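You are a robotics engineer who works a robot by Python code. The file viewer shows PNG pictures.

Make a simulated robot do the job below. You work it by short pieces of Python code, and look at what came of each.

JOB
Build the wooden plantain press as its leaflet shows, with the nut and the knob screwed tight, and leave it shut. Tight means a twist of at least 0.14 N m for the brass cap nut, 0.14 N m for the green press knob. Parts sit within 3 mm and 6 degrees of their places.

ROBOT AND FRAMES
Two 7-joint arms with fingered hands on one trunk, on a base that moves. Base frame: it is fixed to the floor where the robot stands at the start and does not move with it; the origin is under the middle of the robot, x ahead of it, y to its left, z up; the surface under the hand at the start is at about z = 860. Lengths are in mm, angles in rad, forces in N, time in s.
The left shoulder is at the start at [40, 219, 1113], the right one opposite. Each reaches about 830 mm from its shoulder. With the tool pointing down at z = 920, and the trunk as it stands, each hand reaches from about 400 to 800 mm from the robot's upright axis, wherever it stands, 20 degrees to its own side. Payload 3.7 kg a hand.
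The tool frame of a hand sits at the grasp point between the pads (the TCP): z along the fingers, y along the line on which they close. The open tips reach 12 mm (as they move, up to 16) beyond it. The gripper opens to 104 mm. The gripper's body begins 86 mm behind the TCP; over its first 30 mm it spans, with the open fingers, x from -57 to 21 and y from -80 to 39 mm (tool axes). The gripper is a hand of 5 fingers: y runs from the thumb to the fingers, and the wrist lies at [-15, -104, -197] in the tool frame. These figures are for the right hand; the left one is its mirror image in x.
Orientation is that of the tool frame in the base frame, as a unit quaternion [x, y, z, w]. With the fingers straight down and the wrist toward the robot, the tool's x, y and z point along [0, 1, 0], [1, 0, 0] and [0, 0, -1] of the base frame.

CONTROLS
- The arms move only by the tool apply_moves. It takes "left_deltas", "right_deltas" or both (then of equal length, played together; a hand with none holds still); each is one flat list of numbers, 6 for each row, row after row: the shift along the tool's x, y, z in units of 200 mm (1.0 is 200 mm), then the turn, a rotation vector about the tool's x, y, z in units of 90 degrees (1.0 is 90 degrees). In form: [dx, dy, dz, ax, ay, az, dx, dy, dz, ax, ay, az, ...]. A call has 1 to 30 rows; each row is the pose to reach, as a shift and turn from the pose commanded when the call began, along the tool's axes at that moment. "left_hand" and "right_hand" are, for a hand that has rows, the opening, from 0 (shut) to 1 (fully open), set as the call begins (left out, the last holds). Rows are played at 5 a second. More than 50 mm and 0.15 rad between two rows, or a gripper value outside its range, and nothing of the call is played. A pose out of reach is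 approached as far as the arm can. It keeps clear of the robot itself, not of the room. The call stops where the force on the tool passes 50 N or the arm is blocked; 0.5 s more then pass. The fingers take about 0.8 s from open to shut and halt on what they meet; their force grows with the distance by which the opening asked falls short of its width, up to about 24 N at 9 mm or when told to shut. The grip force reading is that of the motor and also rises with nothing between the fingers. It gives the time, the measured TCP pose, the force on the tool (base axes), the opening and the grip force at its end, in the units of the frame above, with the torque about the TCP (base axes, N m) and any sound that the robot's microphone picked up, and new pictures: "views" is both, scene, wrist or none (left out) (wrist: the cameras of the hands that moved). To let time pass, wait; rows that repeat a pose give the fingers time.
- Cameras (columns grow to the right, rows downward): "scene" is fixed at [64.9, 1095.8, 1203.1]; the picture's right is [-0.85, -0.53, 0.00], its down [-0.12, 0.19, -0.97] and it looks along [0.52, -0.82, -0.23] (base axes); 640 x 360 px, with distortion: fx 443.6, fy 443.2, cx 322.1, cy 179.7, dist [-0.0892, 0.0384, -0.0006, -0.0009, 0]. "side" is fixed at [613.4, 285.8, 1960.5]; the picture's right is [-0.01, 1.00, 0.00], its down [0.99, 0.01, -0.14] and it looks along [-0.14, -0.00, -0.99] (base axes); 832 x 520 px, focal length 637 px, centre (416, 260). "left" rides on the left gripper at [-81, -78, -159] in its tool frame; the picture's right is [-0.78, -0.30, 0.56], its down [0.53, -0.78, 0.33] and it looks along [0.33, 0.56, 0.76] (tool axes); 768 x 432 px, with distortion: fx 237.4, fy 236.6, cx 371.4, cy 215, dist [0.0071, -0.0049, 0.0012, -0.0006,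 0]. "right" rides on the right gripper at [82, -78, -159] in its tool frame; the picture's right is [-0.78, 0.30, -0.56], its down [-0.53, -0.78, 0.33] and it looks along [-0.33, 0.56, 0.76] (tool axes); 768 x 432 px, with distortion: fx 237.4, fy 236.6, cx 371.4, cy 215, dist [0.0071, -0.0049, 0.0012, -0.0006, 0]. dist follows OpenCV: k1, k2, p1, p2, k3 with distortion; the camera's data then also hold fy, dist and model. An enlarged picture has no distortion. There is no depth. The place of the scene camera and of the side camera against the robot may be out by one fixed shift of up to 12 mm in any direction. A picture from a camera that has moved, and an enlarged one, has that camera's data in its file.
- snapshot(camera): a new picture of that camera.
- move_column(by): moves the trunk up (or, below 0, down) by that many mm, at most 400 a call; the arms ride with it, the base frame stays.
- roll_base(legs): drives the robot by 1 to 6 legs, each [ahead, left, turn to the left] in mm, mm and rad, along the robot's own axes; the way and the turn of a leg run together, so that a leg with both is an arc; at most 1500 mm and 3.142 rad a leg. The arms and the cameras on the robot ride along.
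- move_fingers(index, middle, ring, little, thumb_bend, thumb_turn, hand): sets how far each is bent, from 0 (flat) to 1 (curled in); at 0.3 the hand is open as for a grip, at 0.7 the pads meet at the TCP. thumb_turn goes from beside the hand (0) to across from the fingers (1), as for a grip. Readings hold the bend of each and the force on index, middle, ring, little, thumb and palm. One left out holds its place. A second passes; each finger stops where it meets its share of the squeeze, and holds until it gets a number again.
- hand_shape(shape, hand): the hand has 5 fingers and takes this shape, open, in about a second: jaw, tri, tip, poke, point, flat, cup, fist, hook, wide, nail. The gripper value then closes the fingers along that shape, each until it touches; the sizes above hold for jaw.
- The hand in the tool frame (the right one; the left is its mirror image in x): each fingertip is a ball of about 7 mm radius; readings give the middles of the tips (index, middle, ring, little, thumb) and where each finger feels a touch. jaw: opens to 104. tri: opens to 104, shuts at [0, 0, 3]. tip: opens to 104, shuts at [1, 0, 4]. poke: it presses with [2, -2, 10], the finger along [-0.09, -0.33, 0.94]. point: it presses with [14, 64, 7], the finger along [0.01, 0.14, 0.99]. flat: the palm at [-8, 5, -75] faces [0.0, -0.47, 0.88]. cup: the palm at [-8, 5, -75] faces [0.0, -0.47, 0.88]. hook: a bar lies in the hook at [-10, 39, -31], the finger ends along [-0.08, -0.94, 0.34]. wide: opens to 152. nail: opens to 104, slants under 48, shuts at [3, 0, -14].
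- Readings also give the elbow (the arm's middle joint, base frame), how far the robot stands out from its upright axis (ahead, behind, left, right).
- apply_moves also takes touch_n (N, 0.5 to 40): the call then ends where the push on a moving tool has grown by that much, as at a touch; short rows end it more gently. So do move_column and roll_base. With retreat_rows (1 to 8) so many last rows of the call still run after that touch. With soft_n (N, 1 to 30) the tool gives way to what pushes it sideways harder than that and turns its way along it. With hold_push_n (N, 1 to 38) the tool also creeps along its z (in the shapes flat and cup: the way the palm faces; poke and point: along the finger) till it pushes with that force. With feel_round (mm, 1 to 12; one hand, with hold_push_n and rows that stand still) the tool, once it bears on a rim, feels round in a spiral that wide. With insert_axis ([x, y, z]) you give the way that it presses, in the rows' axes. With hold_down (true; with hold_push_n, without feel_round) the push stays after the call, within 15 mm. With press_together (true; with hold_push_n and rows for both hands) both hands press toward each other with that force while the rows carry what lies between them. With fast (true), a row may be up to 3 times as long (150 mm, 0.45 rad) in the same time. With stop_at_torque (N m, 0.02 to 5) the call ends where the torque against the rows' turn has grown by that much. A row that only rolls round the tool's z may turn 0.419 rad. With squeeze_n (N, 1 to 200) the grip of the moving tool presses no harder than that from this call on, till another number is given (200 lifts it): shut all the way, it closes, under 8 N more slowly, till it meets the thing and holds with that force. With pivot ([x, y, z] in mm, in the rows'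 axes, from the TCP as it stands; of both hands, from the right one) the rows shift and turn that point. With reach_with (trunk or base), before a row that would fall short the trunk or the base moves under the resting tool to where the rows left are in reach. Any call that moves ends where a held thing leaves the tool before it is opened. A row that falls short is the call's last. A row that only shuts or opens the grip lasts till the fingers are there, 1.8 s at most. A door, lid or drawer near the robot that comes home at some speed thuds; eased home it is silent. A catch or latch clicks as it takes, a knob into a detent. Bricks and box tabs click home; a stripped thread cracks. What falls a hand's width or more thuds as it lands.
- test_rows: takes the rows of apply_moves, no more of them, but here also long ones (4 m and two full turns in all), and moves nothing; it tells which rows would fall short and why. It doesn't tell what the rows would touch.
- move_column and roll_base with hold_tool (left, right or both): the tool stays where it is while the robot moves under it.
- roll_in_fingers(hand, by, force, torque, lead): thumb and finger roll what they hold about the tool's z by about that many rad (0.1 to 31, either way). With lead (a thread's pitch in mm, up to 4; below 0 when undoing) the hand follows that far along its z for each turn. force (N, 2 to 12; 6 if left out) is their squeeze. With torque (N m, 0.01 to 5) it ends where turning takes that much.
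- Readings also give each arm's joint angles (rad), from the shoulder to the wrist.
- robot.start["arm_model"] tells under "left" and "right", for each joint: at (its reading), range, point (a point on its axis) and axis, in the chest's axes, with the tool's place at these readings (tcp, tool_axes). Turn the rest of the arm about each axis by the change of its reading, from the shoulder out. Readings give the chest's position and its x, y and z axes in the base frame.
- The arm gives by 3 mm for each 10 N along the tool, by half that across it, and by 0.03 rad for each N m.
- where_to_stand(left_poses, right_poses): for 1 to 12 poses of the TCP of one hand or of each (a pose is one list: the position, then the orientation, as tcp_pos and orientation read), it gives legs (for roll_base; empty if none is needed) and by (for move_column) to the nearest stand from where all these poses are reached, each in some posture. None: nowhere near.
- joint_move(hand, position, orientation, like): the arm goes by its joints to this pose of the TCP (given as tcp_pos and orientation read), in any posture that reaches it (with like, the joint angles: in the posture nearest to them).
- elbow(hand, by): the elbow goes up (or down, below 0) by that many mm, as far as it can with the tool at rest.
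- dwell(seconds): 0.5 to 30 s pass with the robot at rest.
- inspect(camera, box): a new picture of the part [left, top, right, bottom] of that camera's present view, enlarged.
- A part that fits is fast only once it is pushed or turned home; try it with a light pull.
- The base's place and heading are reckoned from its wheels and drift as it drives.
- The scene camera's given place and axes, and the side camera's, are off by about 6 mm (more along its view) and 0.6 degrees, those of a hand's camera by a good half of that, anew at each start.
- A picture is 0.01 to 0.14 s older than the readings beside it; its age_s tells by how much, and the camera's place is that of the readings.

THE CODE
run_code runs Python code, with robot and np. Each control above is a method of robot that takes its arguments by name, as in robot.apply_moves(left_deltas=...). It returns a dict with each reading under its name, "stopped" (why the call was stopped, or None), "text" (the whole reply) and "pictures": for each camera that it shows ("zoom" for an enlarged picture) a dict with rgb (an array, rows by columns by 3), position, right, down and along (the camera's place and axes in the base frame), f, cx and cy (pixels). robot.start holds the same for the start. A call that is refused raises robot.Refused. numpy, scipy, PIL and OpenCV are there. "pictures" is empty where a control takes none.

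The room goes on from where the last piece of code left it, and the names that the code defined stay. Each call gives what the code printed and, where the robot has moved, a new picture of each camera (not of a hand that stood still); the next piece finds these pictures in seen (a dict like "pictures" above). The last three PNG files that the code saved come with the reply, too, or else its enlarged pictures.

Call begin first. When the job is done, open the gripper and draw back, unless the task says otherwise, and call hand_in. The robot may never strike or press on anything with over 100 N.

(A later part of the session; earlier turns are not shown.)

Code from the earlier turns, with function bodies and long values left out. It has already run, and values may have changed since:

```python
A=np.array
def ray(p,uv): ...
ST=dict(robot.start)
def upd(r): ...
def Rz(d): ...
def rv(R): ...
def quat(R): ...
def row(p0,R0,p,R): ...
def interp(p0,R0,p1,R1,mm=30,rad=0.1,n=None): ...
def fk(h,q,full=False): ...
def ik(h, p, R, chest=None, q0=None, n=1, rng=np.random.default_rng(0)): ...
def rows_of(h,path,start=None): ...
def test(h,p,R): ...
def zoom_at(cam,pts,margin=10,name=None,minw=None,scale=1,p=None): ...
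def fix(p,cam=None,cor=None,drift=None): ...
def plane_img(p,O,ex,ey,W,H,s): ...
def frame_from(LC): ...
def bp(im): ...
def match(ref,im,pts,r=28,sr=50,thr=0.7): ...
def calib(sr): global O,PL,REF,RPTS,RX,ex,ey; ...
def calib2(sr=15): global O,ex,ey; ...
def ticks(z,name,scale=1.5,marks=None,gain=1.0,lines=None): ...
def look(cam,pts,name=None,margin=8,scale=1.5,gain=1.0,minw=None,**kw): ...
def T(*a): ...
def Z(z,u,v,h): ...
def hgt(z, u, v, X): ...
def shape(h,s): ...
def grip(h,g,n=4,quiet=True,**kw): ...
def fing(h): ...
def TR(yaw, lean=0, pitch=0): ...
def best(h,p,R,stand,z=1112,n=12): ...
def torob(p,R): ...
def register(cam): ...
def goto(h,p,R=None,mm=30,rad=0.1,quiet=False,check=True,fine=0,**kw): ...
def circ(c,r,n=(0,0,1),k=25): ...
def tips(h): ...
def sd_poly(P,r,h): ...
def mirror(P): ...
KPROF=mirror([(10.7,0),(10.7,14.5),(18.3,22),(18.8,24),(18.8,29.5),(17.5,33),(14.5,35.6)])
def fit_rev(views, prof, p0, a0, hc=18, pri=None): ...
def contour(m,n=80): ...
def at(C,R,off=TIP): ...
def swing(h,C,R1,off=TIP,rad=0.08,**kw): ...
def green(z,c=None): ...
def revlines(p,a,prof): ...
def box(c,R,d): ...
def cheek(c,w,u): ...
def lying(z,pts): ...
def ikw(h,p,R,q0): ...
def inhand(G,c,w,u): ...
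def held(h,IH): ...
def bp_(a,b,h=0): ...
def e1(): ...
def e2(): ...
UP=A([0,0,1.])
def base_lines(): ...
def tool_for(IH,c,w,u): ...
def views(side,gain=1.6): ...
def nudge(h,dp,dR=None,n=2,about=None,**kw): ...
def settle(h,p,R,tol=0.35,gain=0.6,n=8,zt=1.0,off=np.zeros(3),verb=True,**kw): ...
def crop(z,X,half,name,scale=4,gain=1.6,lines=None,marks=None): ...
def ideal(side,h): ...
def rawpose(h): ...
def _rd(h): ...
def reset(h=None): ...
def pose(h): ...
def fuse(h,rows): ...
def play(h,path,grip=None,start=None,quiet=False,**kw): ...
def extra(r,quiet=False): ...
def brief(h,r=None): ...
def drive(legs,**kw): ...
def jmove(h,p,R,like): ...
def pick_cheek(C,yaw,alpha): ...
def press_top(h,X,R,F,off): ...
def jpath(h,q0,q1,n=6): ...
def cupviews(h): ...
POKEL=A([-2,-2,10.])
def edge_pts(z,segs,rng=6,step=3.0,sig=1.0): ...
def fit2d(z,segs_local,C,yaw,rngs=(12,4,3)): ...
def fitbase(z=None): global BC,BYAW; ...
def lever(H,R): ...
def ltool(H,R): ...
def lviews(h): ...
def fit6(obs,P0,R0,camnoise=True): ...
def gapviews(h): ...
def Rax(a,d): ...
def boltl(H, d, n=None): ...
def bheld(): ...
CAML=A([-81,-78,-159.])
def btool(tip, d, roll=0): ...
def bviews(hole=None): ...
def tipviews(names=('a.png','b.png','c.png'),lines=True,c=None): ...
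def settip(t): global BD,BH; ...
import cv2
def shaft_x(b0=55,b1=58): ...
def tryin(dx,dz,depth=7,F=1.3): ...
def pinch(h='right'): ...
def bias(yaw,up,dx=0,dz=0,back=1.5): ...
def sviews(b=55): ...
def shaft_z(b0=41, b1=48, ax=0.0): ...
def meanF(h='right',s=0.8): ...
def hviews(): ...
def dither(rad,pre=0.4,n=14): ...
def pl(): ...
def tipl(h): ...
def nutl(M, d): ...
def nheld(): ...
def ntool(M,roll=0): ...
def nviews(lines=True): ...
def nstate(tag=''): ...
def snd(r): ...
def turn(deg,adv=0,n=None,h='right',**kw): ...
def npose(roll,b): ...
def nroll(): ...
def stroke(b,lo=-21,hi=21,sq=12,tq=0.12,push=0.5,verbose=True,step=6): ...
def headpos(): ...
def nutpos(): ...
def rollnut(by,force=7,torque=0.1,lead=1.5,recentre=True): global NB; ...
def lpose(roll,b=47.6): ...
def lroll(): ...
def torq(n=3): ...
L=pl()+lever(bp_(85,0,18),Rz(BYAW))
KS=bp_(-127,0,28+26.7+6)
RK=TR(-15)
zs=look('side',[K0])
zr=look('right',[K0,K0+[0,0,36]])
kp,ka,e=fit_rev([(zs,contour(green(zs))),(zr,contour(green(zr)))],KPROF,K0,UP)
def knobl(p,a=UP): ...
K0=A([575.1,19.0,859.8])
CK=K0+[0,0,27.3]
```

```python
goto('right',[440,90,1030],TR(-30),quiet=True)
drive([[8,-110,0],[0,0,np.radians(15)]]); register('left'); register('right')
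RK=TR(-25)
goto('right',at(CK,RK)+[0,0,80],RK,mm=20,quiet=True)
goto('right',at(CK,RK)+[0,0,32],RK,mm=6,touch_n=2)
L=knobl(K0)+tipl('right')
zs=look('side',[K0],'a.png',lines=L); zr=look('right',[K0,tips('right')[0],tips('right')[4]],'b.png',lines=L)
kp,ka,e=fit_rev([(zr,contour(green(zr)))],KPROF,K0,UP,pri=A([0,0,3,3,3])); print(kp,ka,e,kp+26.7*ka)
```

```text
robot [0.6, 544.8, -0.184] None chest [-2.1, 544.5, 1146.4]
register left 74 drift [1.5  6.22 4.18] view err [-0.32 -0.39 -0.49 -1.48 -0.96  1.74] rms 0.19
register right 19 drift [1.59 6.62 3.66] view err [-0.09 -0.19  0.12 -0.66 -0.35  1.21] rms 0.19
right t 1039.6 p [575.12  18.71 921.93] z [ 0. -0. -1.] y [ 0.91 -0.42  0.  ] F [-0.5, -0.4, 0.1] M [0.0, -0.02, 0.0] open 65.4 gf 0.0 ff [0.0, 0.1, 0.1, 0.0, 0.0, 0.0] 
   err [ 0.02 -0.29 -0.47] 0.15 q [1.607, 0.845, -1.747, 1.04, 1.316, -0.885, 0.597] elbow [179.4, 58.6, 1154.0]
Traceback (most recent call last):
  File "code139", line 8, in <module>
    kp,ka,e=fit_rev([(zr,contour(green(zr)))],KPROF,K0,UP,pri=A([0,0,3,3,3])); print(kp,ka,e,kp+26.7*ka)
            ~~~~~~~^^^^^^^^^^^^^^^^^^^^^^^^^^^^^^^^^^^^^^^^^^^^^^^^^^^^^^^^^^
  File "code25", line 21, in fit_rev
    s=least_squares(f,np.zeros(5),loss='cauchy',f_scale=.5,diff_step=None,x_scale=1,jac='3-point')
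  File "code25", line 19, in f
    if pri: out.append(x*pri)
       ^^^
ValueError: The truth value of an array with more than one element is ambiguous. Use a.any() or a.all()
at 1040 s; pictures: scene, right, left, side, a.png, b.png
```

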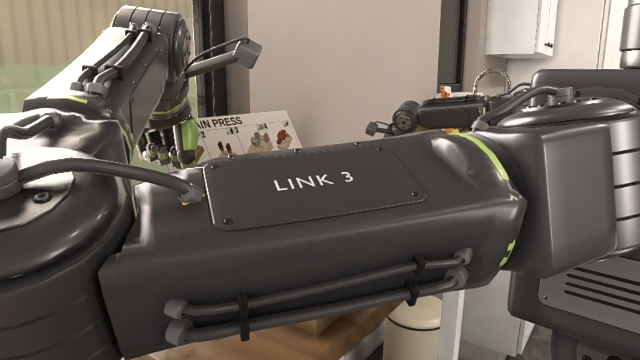

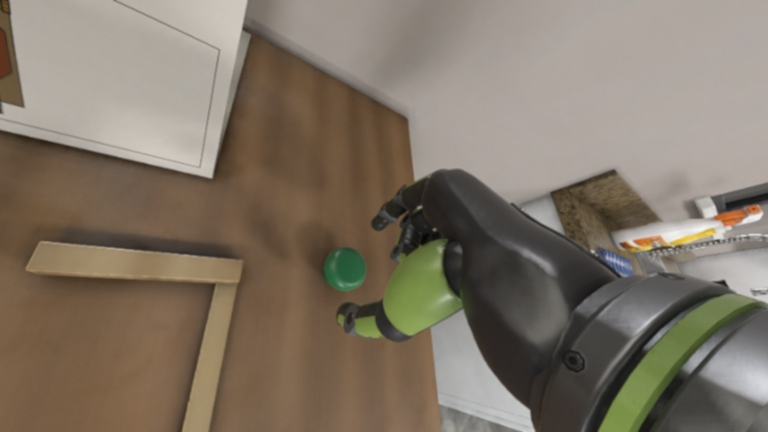

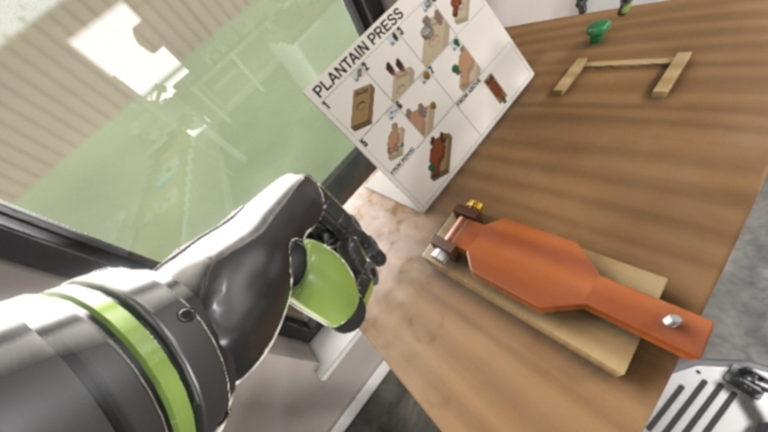

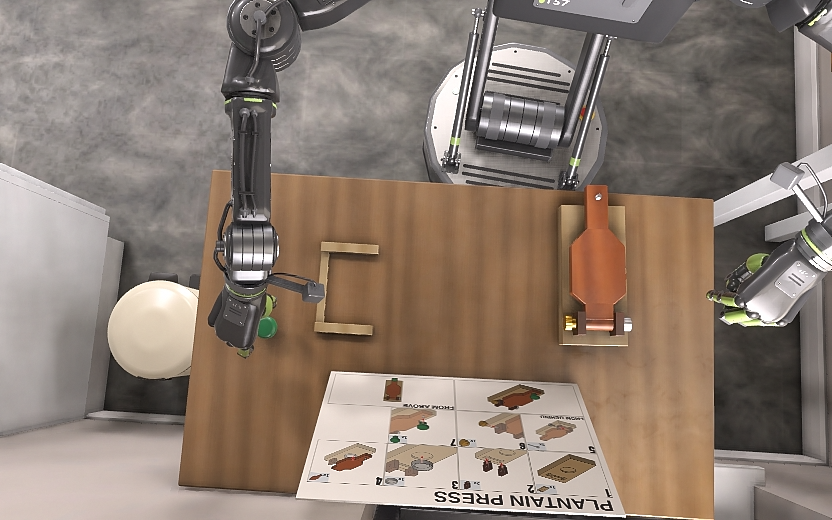

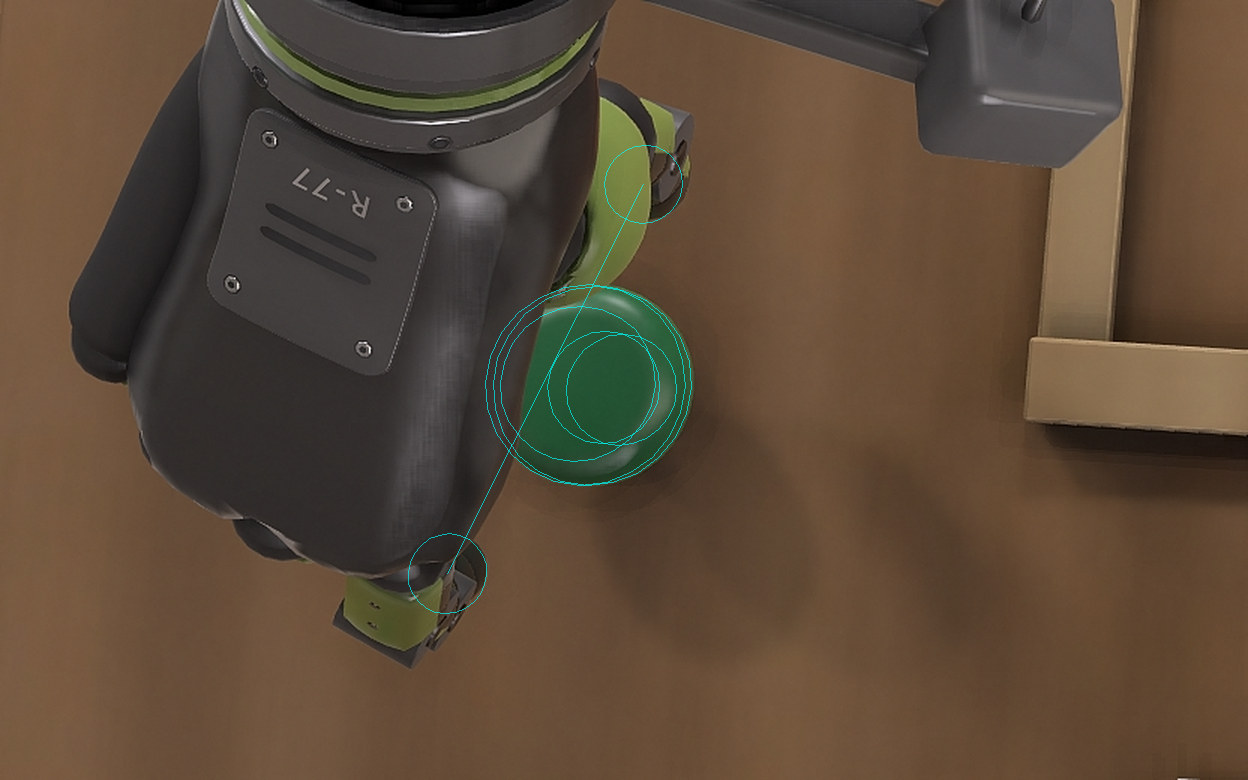

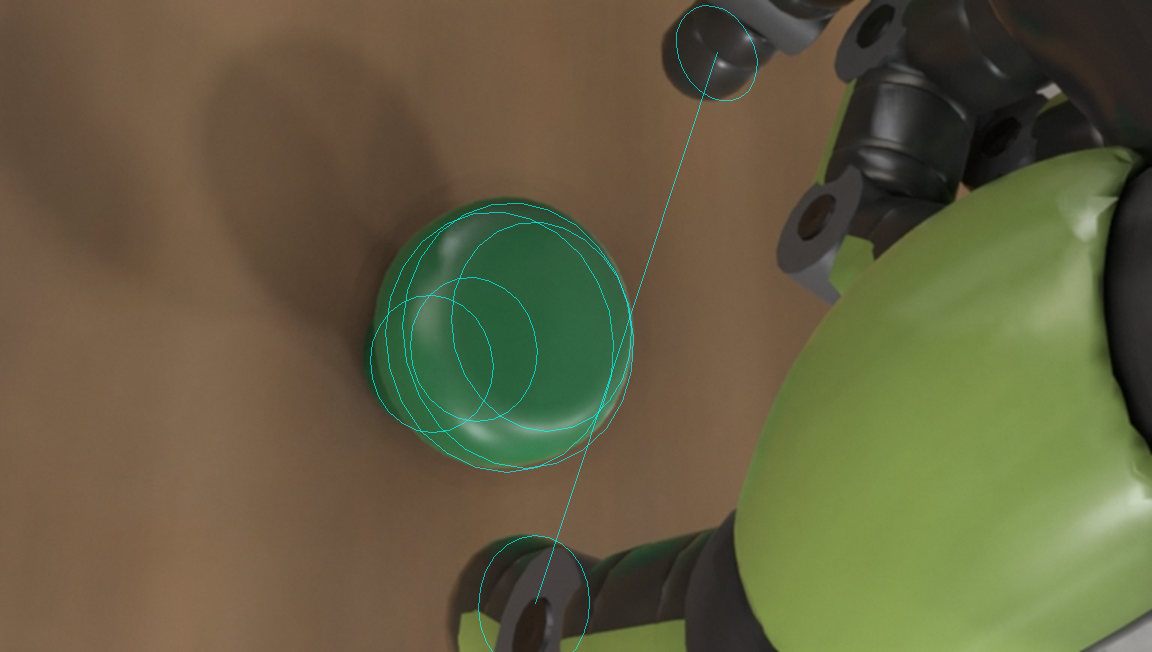

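```python
CK=K0+[0.3,-0.6,27.8]
goto('right',at(CK,RK),RK,mm=5,touch_n=1.5)
grip('right',0.46,n=3)
zr=look('right',[K0,tips('right')[0],tips('right')[4]],'a.png',lines=knobl(K0)+tipl('right'))
grip('right',0.0,n=7,squeeze_n=5); brief('right'); print(ST['right_fingertips'],ST['right_touch'])
grip('right',0.0,n=4,squeeze_n=11); brief('right'); print(ST['right_fingertips'],ST['right_touch'])
p,R=pose('right'); KM=R.T@(K0+[0.3,-0.6,1.2]-p); KD=R.T@UP; print(KM,KD)
def kheld():
    p,R=pose('right'); return p+R@KM,R@KD
nudge('right',[0,0,25],n=5); nudge('right',[0,0,60],n=4); brief('right')
L=knobl(*kheld())
zr=look('right',[kheld()[0],tips('right')[0],tips('right')[4]],'b.png',lines=L)
zl=look('left',[kheld()[0]+[0,0,15]],'c.png',lines=L,gain=1.2)
```

```text
right t 1041.3 p [575.44  18.3  890.9 ] z [ 0. -0. -1.] y [ 0.91 -0.42  0.  ] F [0.1, -0.7, -0.5] M [0.01, 0.02, -0.02] open 65.4 gf 0.0 ff [0.1, 0.0, 0.0, 0.1, 0.0, 0.0] 
   err [ 0.04 -0.1   0.  ] 0.08 q [1.545, 0.834, -1.742, 1.014, 1.306, -0.827, 0.592] elbow [180.0, 63.7, 1138.5]
right t 1044.9 p [575.44  18.3  890.9 ] z [ 0. -0. -1.] y [ 0.91 -0.42  0.  ] F [-0.4, -1.0, -0.8] M [-0.01, 0.02, 0.0] open 31.3 gf 4.4 ff [4.9, 0.0, 0.0, 0.0, 5.1, 0.0] 
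[[-0.4, 21.1, 3.9], [-7.3, -3.5, -57.7], [-25.4, -6.0, -64.0], [-36.8, -6.8, -68.2], [0.1, -25.2, 2.1]] [[0.2, 17.1, 4.6], None, None, None, [0.1, -20.0, 4.3]]
right t 1045.8 p [575.44  18.3  890.9 ] z [ 0. -0. -1.] y [ 0.91 -0.42  0.  ] F [0.2, -0.4, 0.5] M [-0.02, 0.01, -0.02] open 29.2 gf 11.1 ff [10.5, 0.0, 0.0, 0.1, 10.8, 0.1] 
[[-1.6, 20.3, 4.0], [-8.9, -1.8, -58.2], [-25.2, -4.7, -65.4], [-37.2, -6.4, -70.8], [0.2, -23.5, 3.5]] [[0.7, 16.8, 4.8], None, None, None, [-0.2, -18.4, 4.5]]
[ 0.08 -0.09 29.9 ] [-0.  0. -1.]
right t 1048.5 p [575.24  17.96 975.48] z [ 0. -0. -1.] y [ 0.91 -0.42  0.  ] F [1.0, 0.7, 0.1] M [-0.01, 0.0, 0.02] open 29.2 gf 10.8 ff [10.4, 0.0, 0.1, 0.0, 10.4, 0.0]
at 1049 s; pictures: scene, right, side, a.png, b.png, c.png
```

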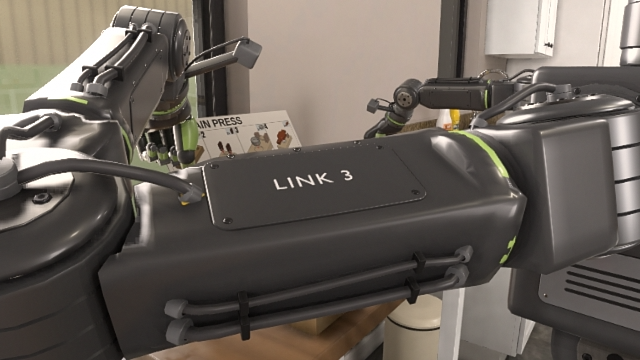

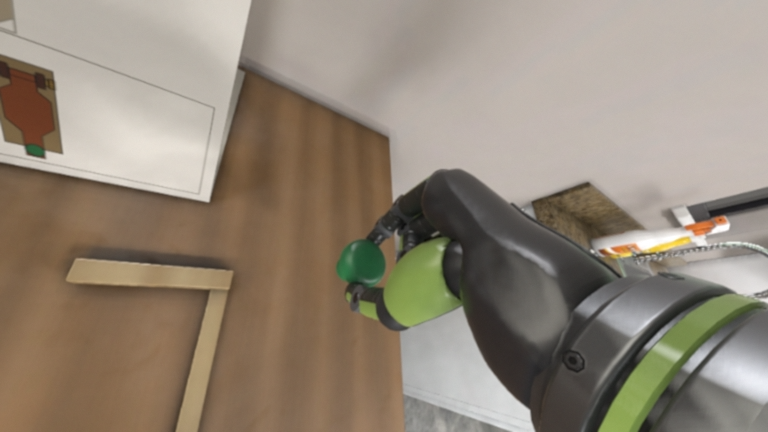

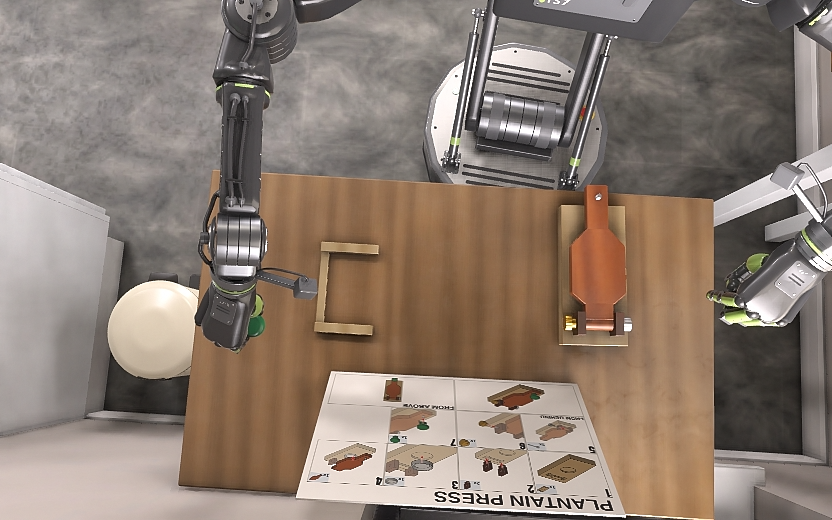

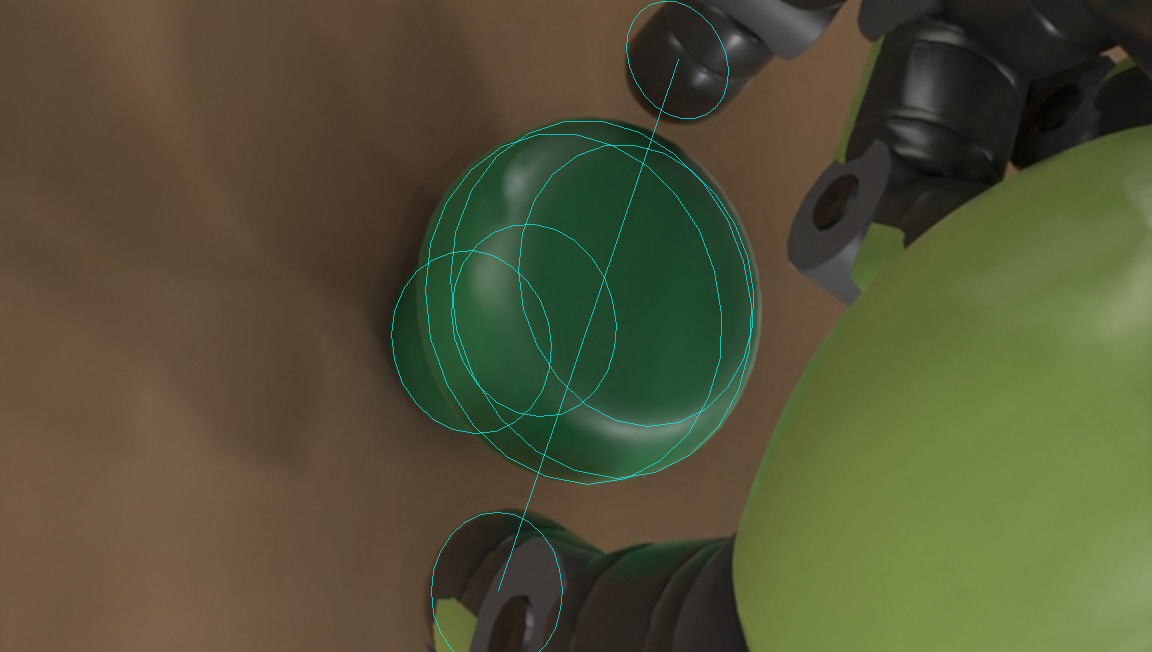

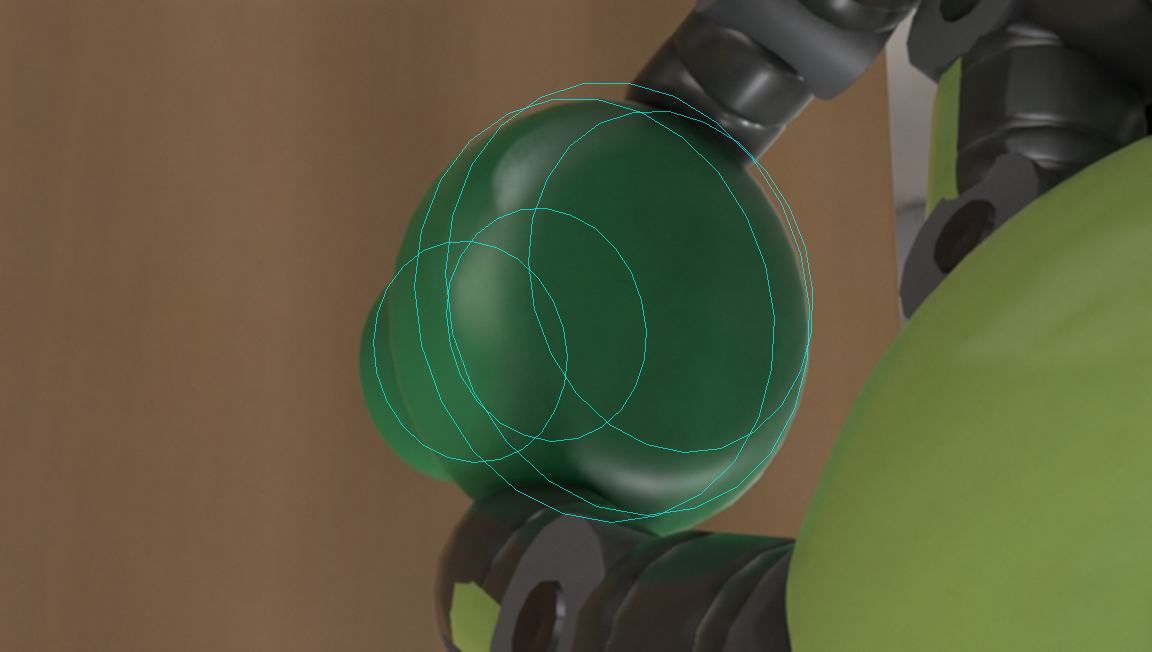

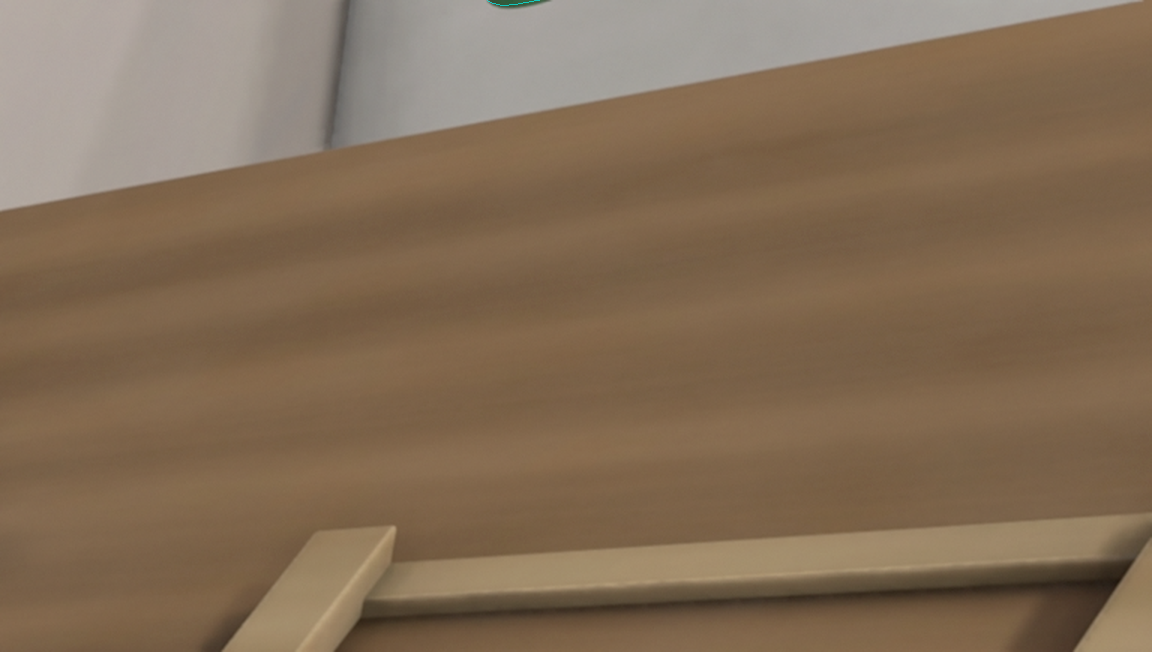

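```python
KM=KM+[0.3,-1.5,0]
r=upd(robot.elbow(hand='left',by=80)); print(ST['left_elbow'],ST['left_joint angles'])
fitbase()
def ktool(M,yaw=45):
    R=TR(yaw); return A(M,float)-R@KM,R
goto('right',[470,300,1010],TR(5),quiet=True)
p,R=ktool(bp_(-127,0,42+35)); goto('right',p,R)
def studl(): return [circ(bp_(-127,0,h),4,UP) for h in (28,42)]+[A([bp_(-127,0,28),bp_(-127,0,90)])]
def kviews(lines=True):
    M,d=kheld(); S=bp_(-127,0,42); L=(knobl(M,d)+studl()) if lines else None; c=(M+S)/2+[0,0,5]
    zc=crop(look('scene',[c]),c,150,'a.png',2.8,gain=1.5,lines=L)
    zl=look('left',[S-[0,0,14],M+[0,0,36]],'b.png',lines=L,gain=1.3)
    zr=look('right',[S-[0,0,14],M+[0,0,36]],'c.png',lines=L,gain=1.3)
    return zc,zl,zr
zc,zl,zr=kviews()
```

```text
[269.0, 1002.4, 1131.3] [1.365, 1.152, -0.984, 1.922, 1.48, -1.145, 0.414]
base [483.23 578.18 889.4 ] -1.14 0.38
right t 1055.5 p [358.22 582.25 996.73] z [-0.  0. -1.] y [ 0.71  0.71 -0.  ] F [0.4, 0.7, 0.4] M [-0.01, 0.0, 0.02] open 29.2 gf 11.1 ff [9.6, 0.0, 0.0, 0.0, 9.6, 0.0] 
   err [0.58 0.69 0.43] 0.06 q [1.813, 0.286, -1.637, 2.079, 1.244, -1.052, 0.988] elbow [282.1, 197.2, 1224.2]
at 1056 s; pictures: scene, right, side, a.png, b.png, c.png
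```

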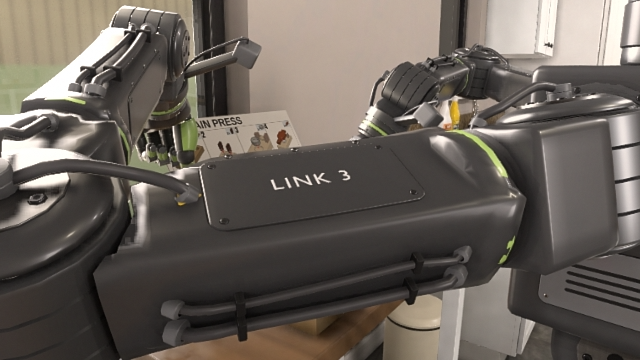

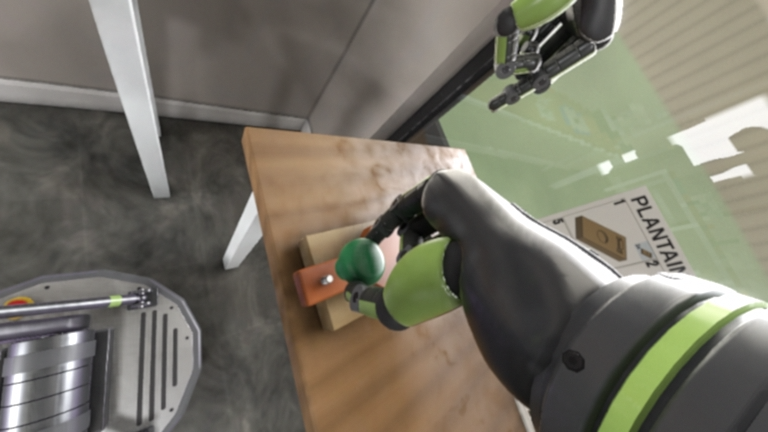

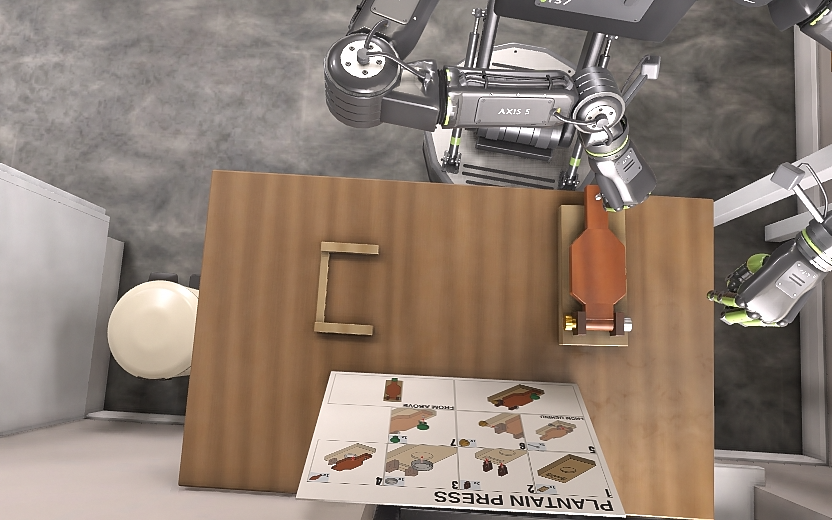

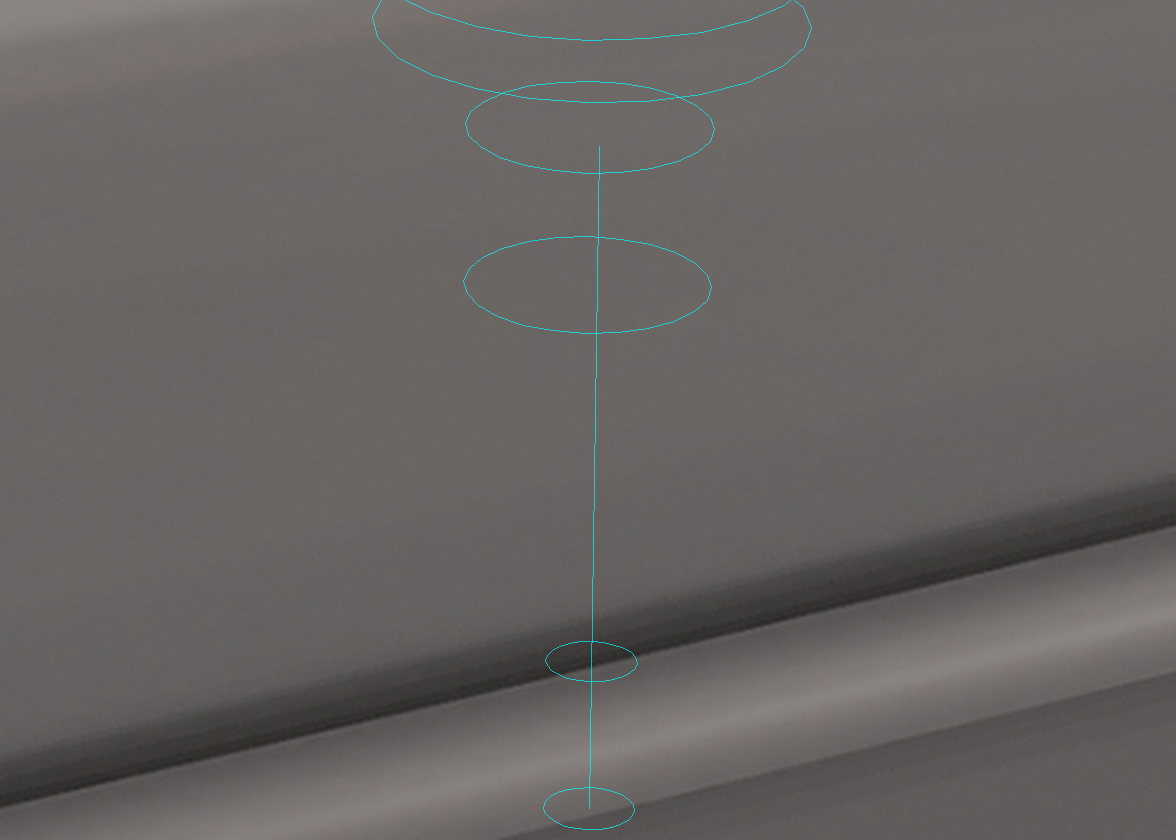

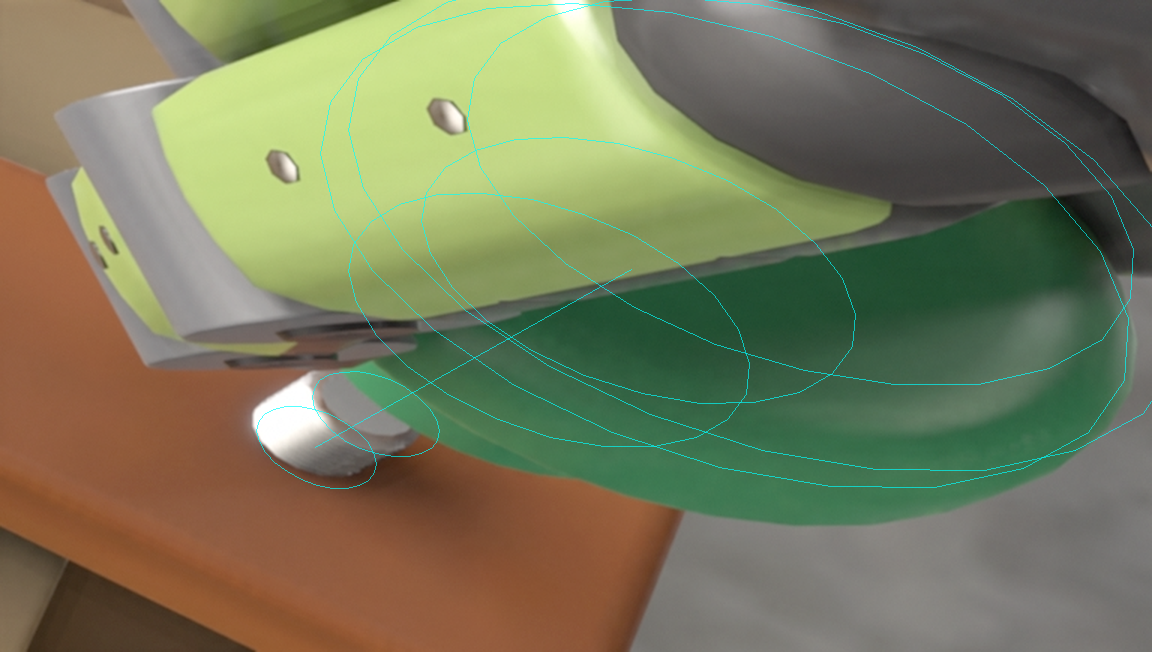

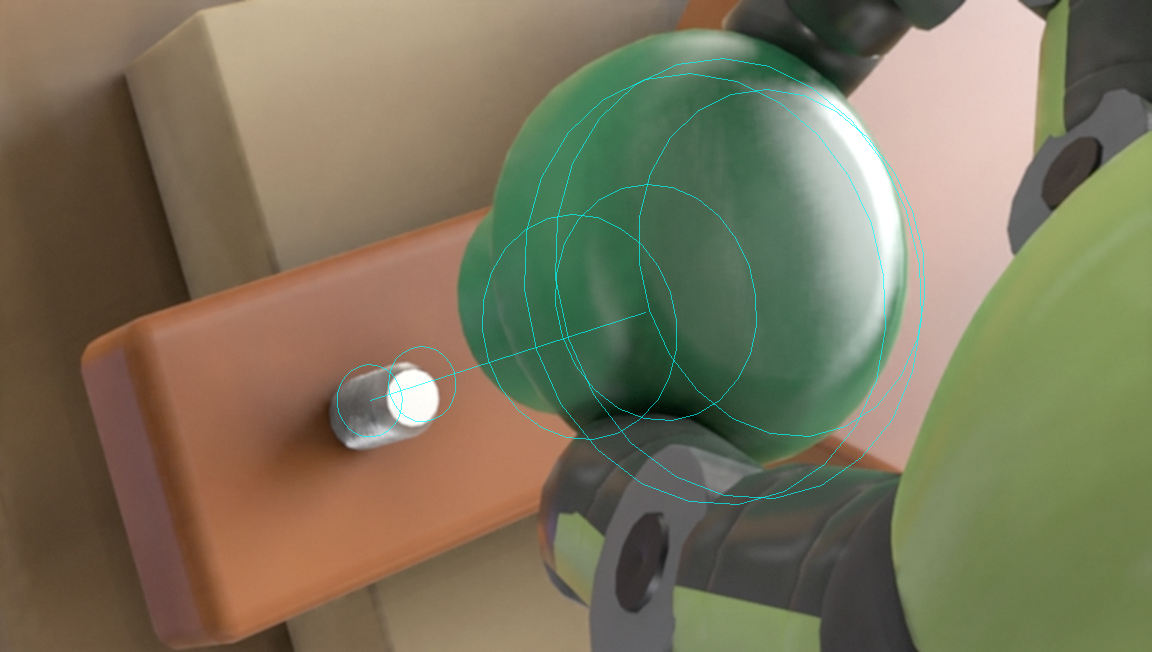

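```python
RH=TR(-60,0,38); XH=bp_(12,12,28)
print(test('left',at(XH,RH,POKEL),RH)); ikw('left',at(XH,RH,POKEL),RH,ST['left_joint angles'])
print('cam',at(XH,RH,POKEL)+RH@CAML,'right tips',tips('right').round())
goto('left',[510,720,990],RH)
goto('left',at(XH+[0,0,25],RH,POKEL),RH,mm=12,touch_n=4)
goto('left',at(XH+[0,0,5],RH,POKEL),RH,mm=5,quiet=True,touch_n=3)
r=nudge('left',[0,0,-12],n=12,touch_n=2); fing('left')
r=nudge('left',[0,0,-2.5],n=4); print(meanF('left'))
def kviews(lines=True):
    M,d=kheld(); S=bp_(-127,0,42); L=(knobl(M,d)+studl()) if lines else None
    zs=crop(look('side',[S]),S+[0,0,10],130,'a.png',3,gain=1.3,lines=L)
    zl=look('left',[S-[0,0,14],M+[0,0,36]],'b.png',lines=L,gain=1.3)
    zr=look('right',[S-[0,0,14],M+[0,0,36]],'c.png',lines=L,gain=1.3)
    return zs,zl,zr
zs,zl,zr=kviews()
```

```text
every row is in reach
left fingertips at the last pose, as now bent (base frame): [[495.0, 584.0, 925.0], [488.0, 619.0, 962.0], [497.0, 633.0, 966.0], [505.0, 645.0, 970.0], [476.0, 608.0, 957.0]]
ik 0.0001 [ 0.96  1.16 -1.31  2.03  1.34 -0.1  -0.11] [ 245. 1009. 1072.] 0.49
cam [ 345.08  692.42 1003.78] right tips [[ 373.  598.  992.]
 [ 363.  575. 1055.]
 [ 373.  562. 1061.]
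 [ 380.  551. 1068.]
 [ 341.  565.  993.]]
left t 1057.5 p [510.29 720.24 989.5 ] z [ 0.31 -0.53 -0.79] y [ 0.39 -0.68  0.62] F [0.0, -1.0, 0.1] M [0.02, 0.0, 0.03] open 0.3 gf 0.0 ff [0.0, 0.0, 0.0, 0.1, 0.1, 0.1] 
   err [ 0.29  0.24 -0.5 ] 0.04 q [0.658, 1.438, -0.808, 1.929, 2.578, -0.442, -1.234] elbow [177.7, 1053.3, 1116.9]
left t 1064.0 p [494.65 594.95 951.91] z [ 0.31 -0.53 -0.79] y [ 0.39 -0.68  0.62] F [-0.2, -0.1, -0.2] M [0.0, -0.03, 0.02] open 0.3 gf 0.1 ff [0.0, 0.0, 0.0, 0.0, 0.0, 0.0] 
   err [-0.26  0.04  0.4 ] 0.07 q [1.084, 1.187, -1.375, 2.065, 1.236, -0.124, 0.056] elbow [246.6, 1012.9, 1093.6]
left t 1067.8 p [492.54 594.52 927.  ] z [ 0.3  -0.53 -0.79] y [ 0.39 -0.68  0.61] F [1.0, 0.2, 2.5] M [-0.03, 0.03, 0.03] open 0.3 gf 0.1 ff [1.7, 0.1, 0.0, 0.0, 0.0, 0.0] STOP stopped in row 9 (left hand): the force on the tool changed by as much as was asked; the c
   >> left_touch: [[-1.8, -2.5, 8.2], -, -, -, -] | right_touch: [[1.0, 16.9, 5.0], -, -, -, [0.7, -18.9, 4.1]]
poke 0.3 [0.71, 0.93, 0.95, 0.96, 1.0, 1.0] [[-2.3, 1.2, 3.2], [9.5, -3.4, -47.0], [24.8, -6.9, -55.3], [36.9, -8.3, -61.6], [-6.8, -2.3, -41.3]]
(array([ 0.3, -0.1,  4.3]), array([-0.01, -0.01,  0.05]))
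at 1070 s; pictures: scene, left, side, a.png, b.png, c.png
```

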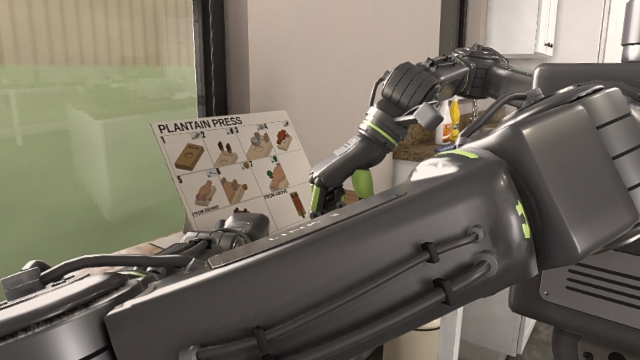

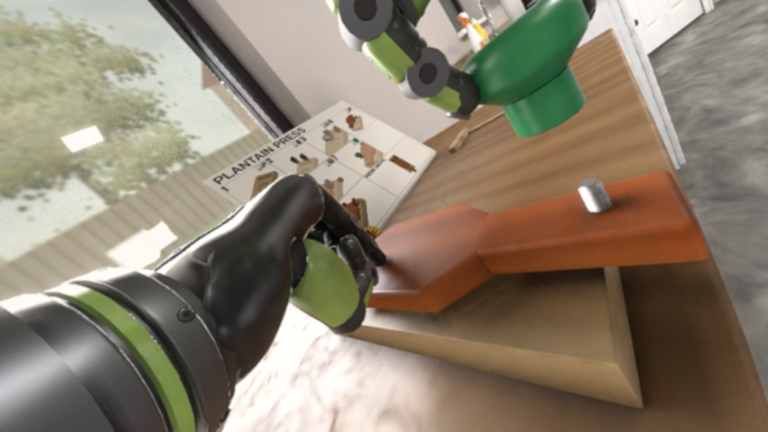

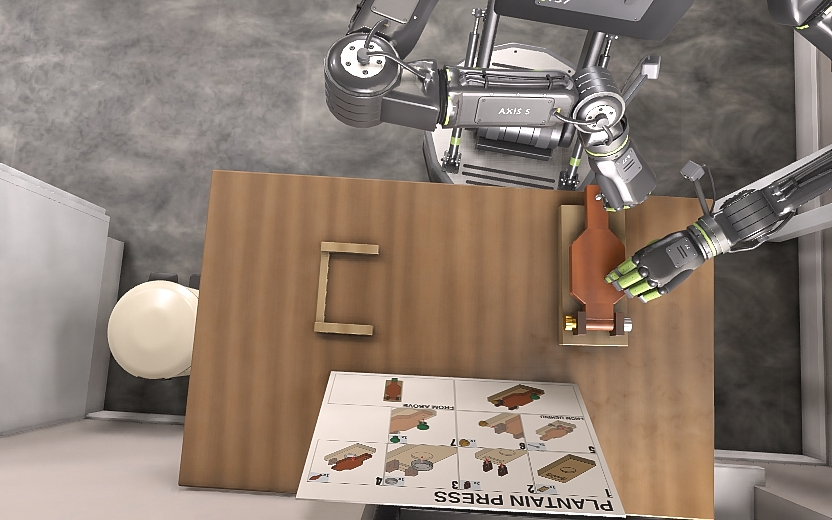

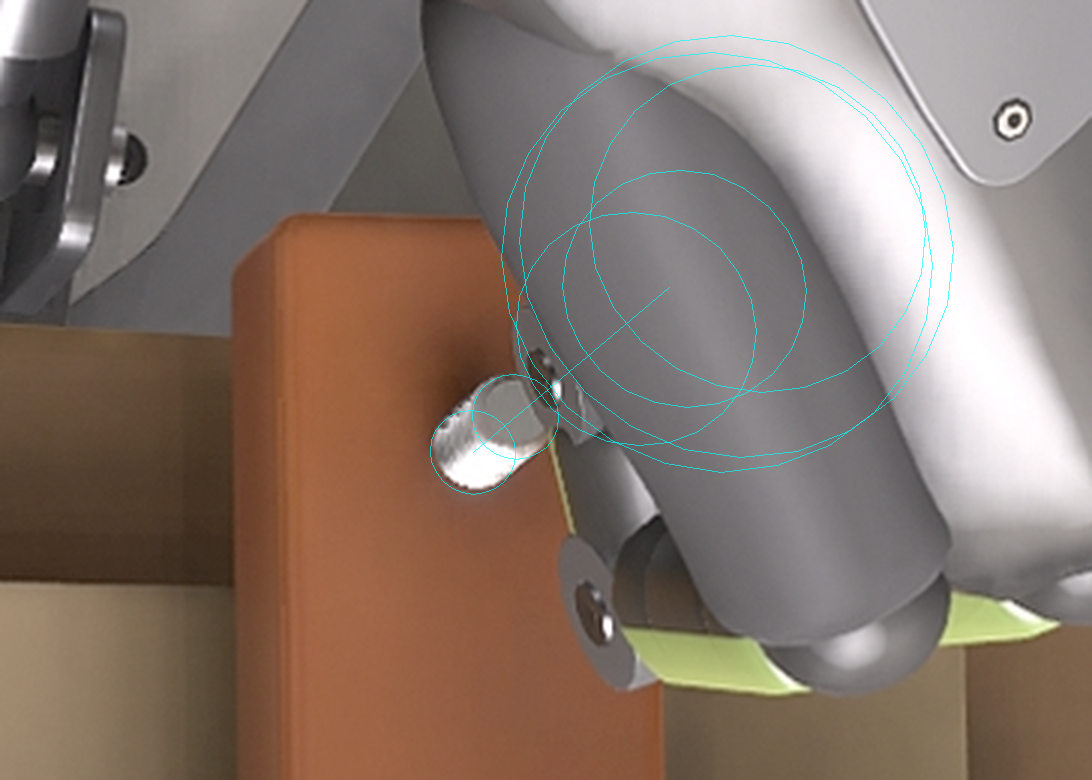

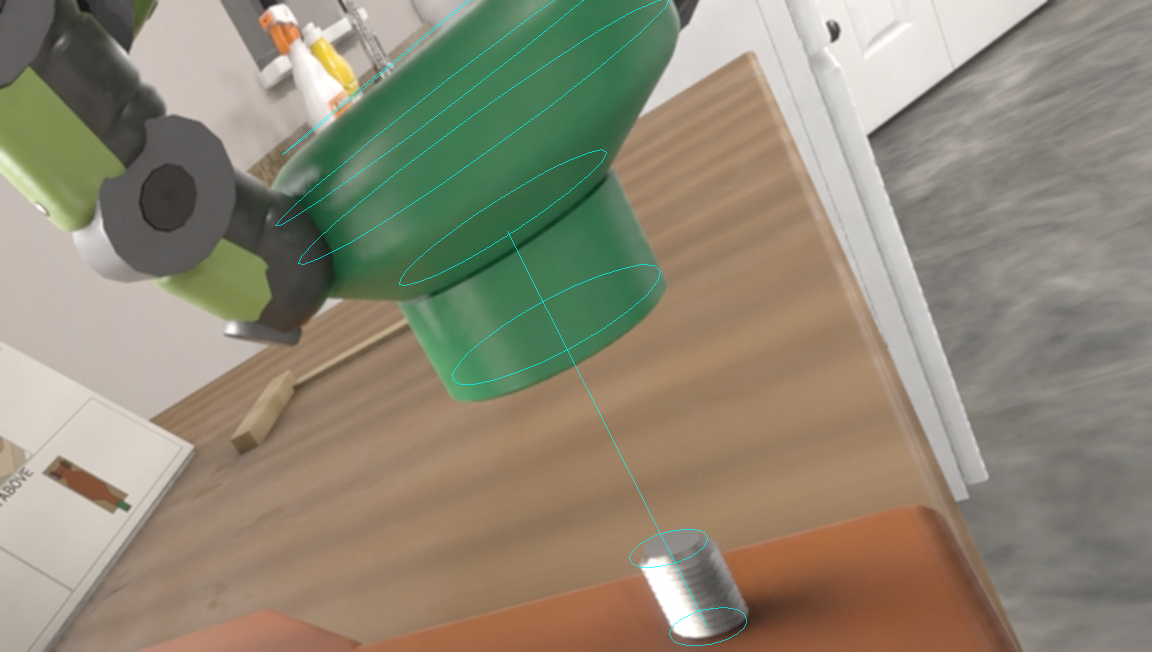

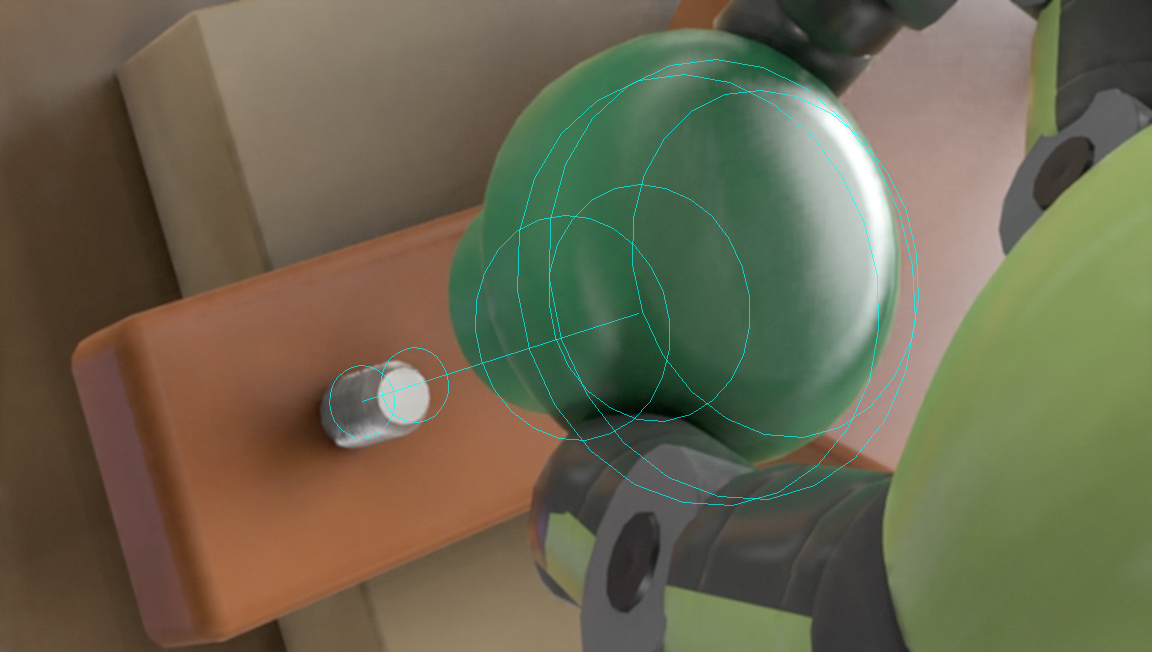

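```python
def anchor(z,X,uv,s=1.5):
    # move the camera so that X is seen at the picked pixel
    q=dict(z); d=ray(z,A([uv])/s)[0]; o=A(z['position'],float); t=(A(X)-o)@d
    q['position']=o+(A(X)-(o+t*d)); return q
S=bp_(-127,0,42)
zl_=anchor(zl,S,(673,544)); zr_=anchor(zr,S,(404,397)); print(A(zl_['position'])-zl['position'],A(zr_['position'])-zr['position'])
def green2(z):
    im=cv2.GaussianBlur(z['rgb'],(0,0),1).astype(float); m=((im[...,1]>im[...,0]*1.15)&(im[...,1]>im[...,2]*1.05)&(im[...,2]>im[...,0]*0.85)).astype(np.uint8)
    n,l,s,cc=cv2.connectedComponentsWithStats(m); return (l==1+np.argmax(s[1:,4])).astype(np.uint8)
def cont(z):
    c=contour(green2(z),120); h,w=z['rgb'].shape[:2]; return c[(c[:,0]>2)&(c[:,0]<w-2)&(c[:,1]>2)&(c[:,1]<h-2)]
M,d=kheld(); kp,ka,e=fit_rev([(zl_,cont(zl_)),(zr_,cont(zr_))],KPROF,M,d); print('fit',kp-S,ka,e,'model',M-S)
ticks(zl_,'a.png',1.3,lines=knobl(kp,ka)+studl()); ticks(zr_,'b.png',1.3,lines=knobl(kp,ka)+studl())
```

```text
[ 0.67  0.24 -0.26] [1.38 0.8  0.63]
fit [ 1.1   5.15 34.31] [ 0.01 -0.02  1.  ] 0.277175623488918 model [ 0.58  0.69 35.43]
at 1070 s; pictures: a.png, b.png
```

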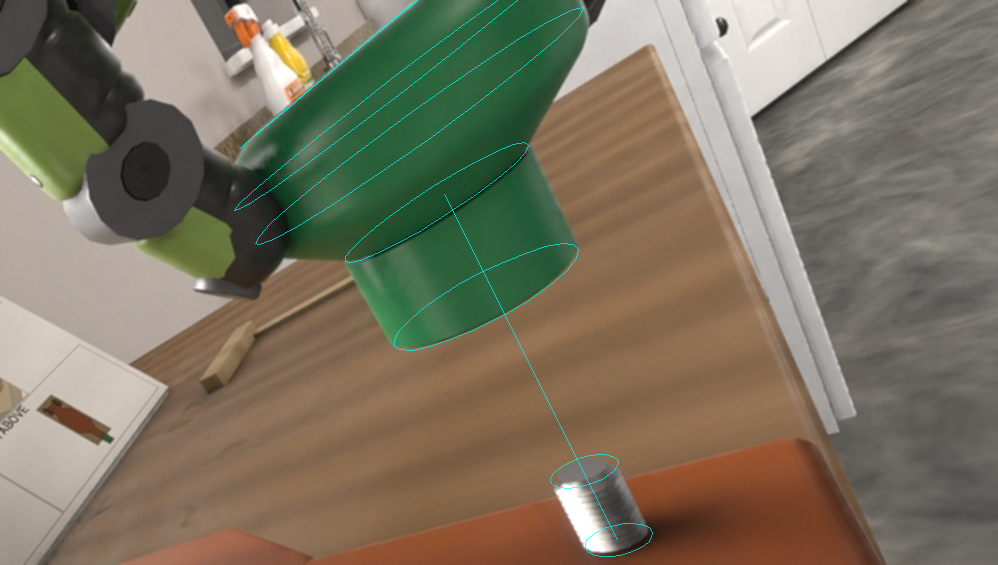

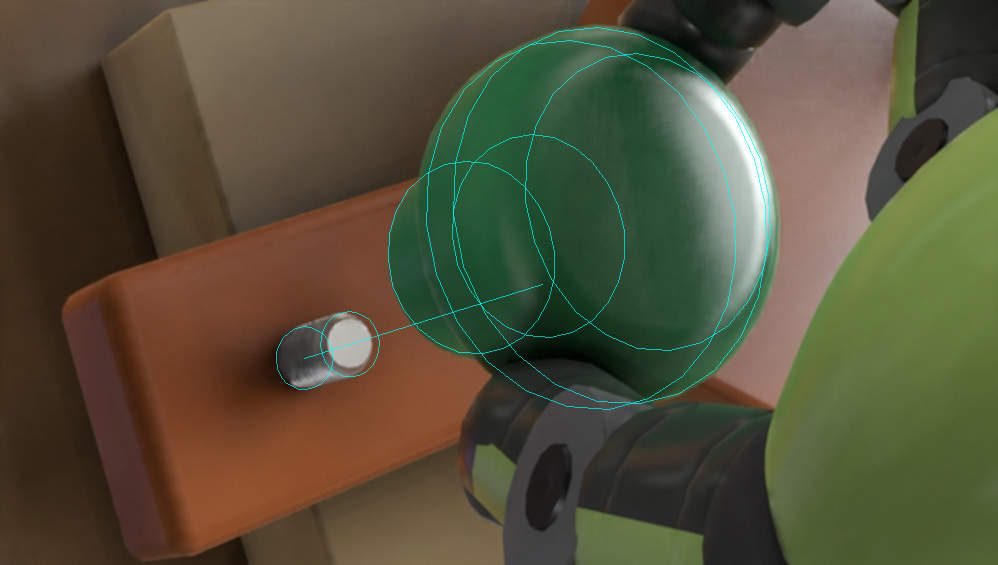

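```python
p,R=pose('right'); KM=R.T@(kp-p)
nudge('right',[-1.1,-5.15,-12.3],n=4); meanF()
zs,zl,zr=kviews(); print(kheld()[0]-S, ST['right_fingertips'])
```

```text
[-0.03  0.37 22.16] [[0.2, 21.5, 4.7], [-8.9, -1.8, -58.2], [-24.5, -3.9, -64.7], [-37.2, -6.4, -70.8], [-0.4, -24.1, 3.4]]
at 1072 s; pictures: scene, right, side, a.png, b.png, c.png
```

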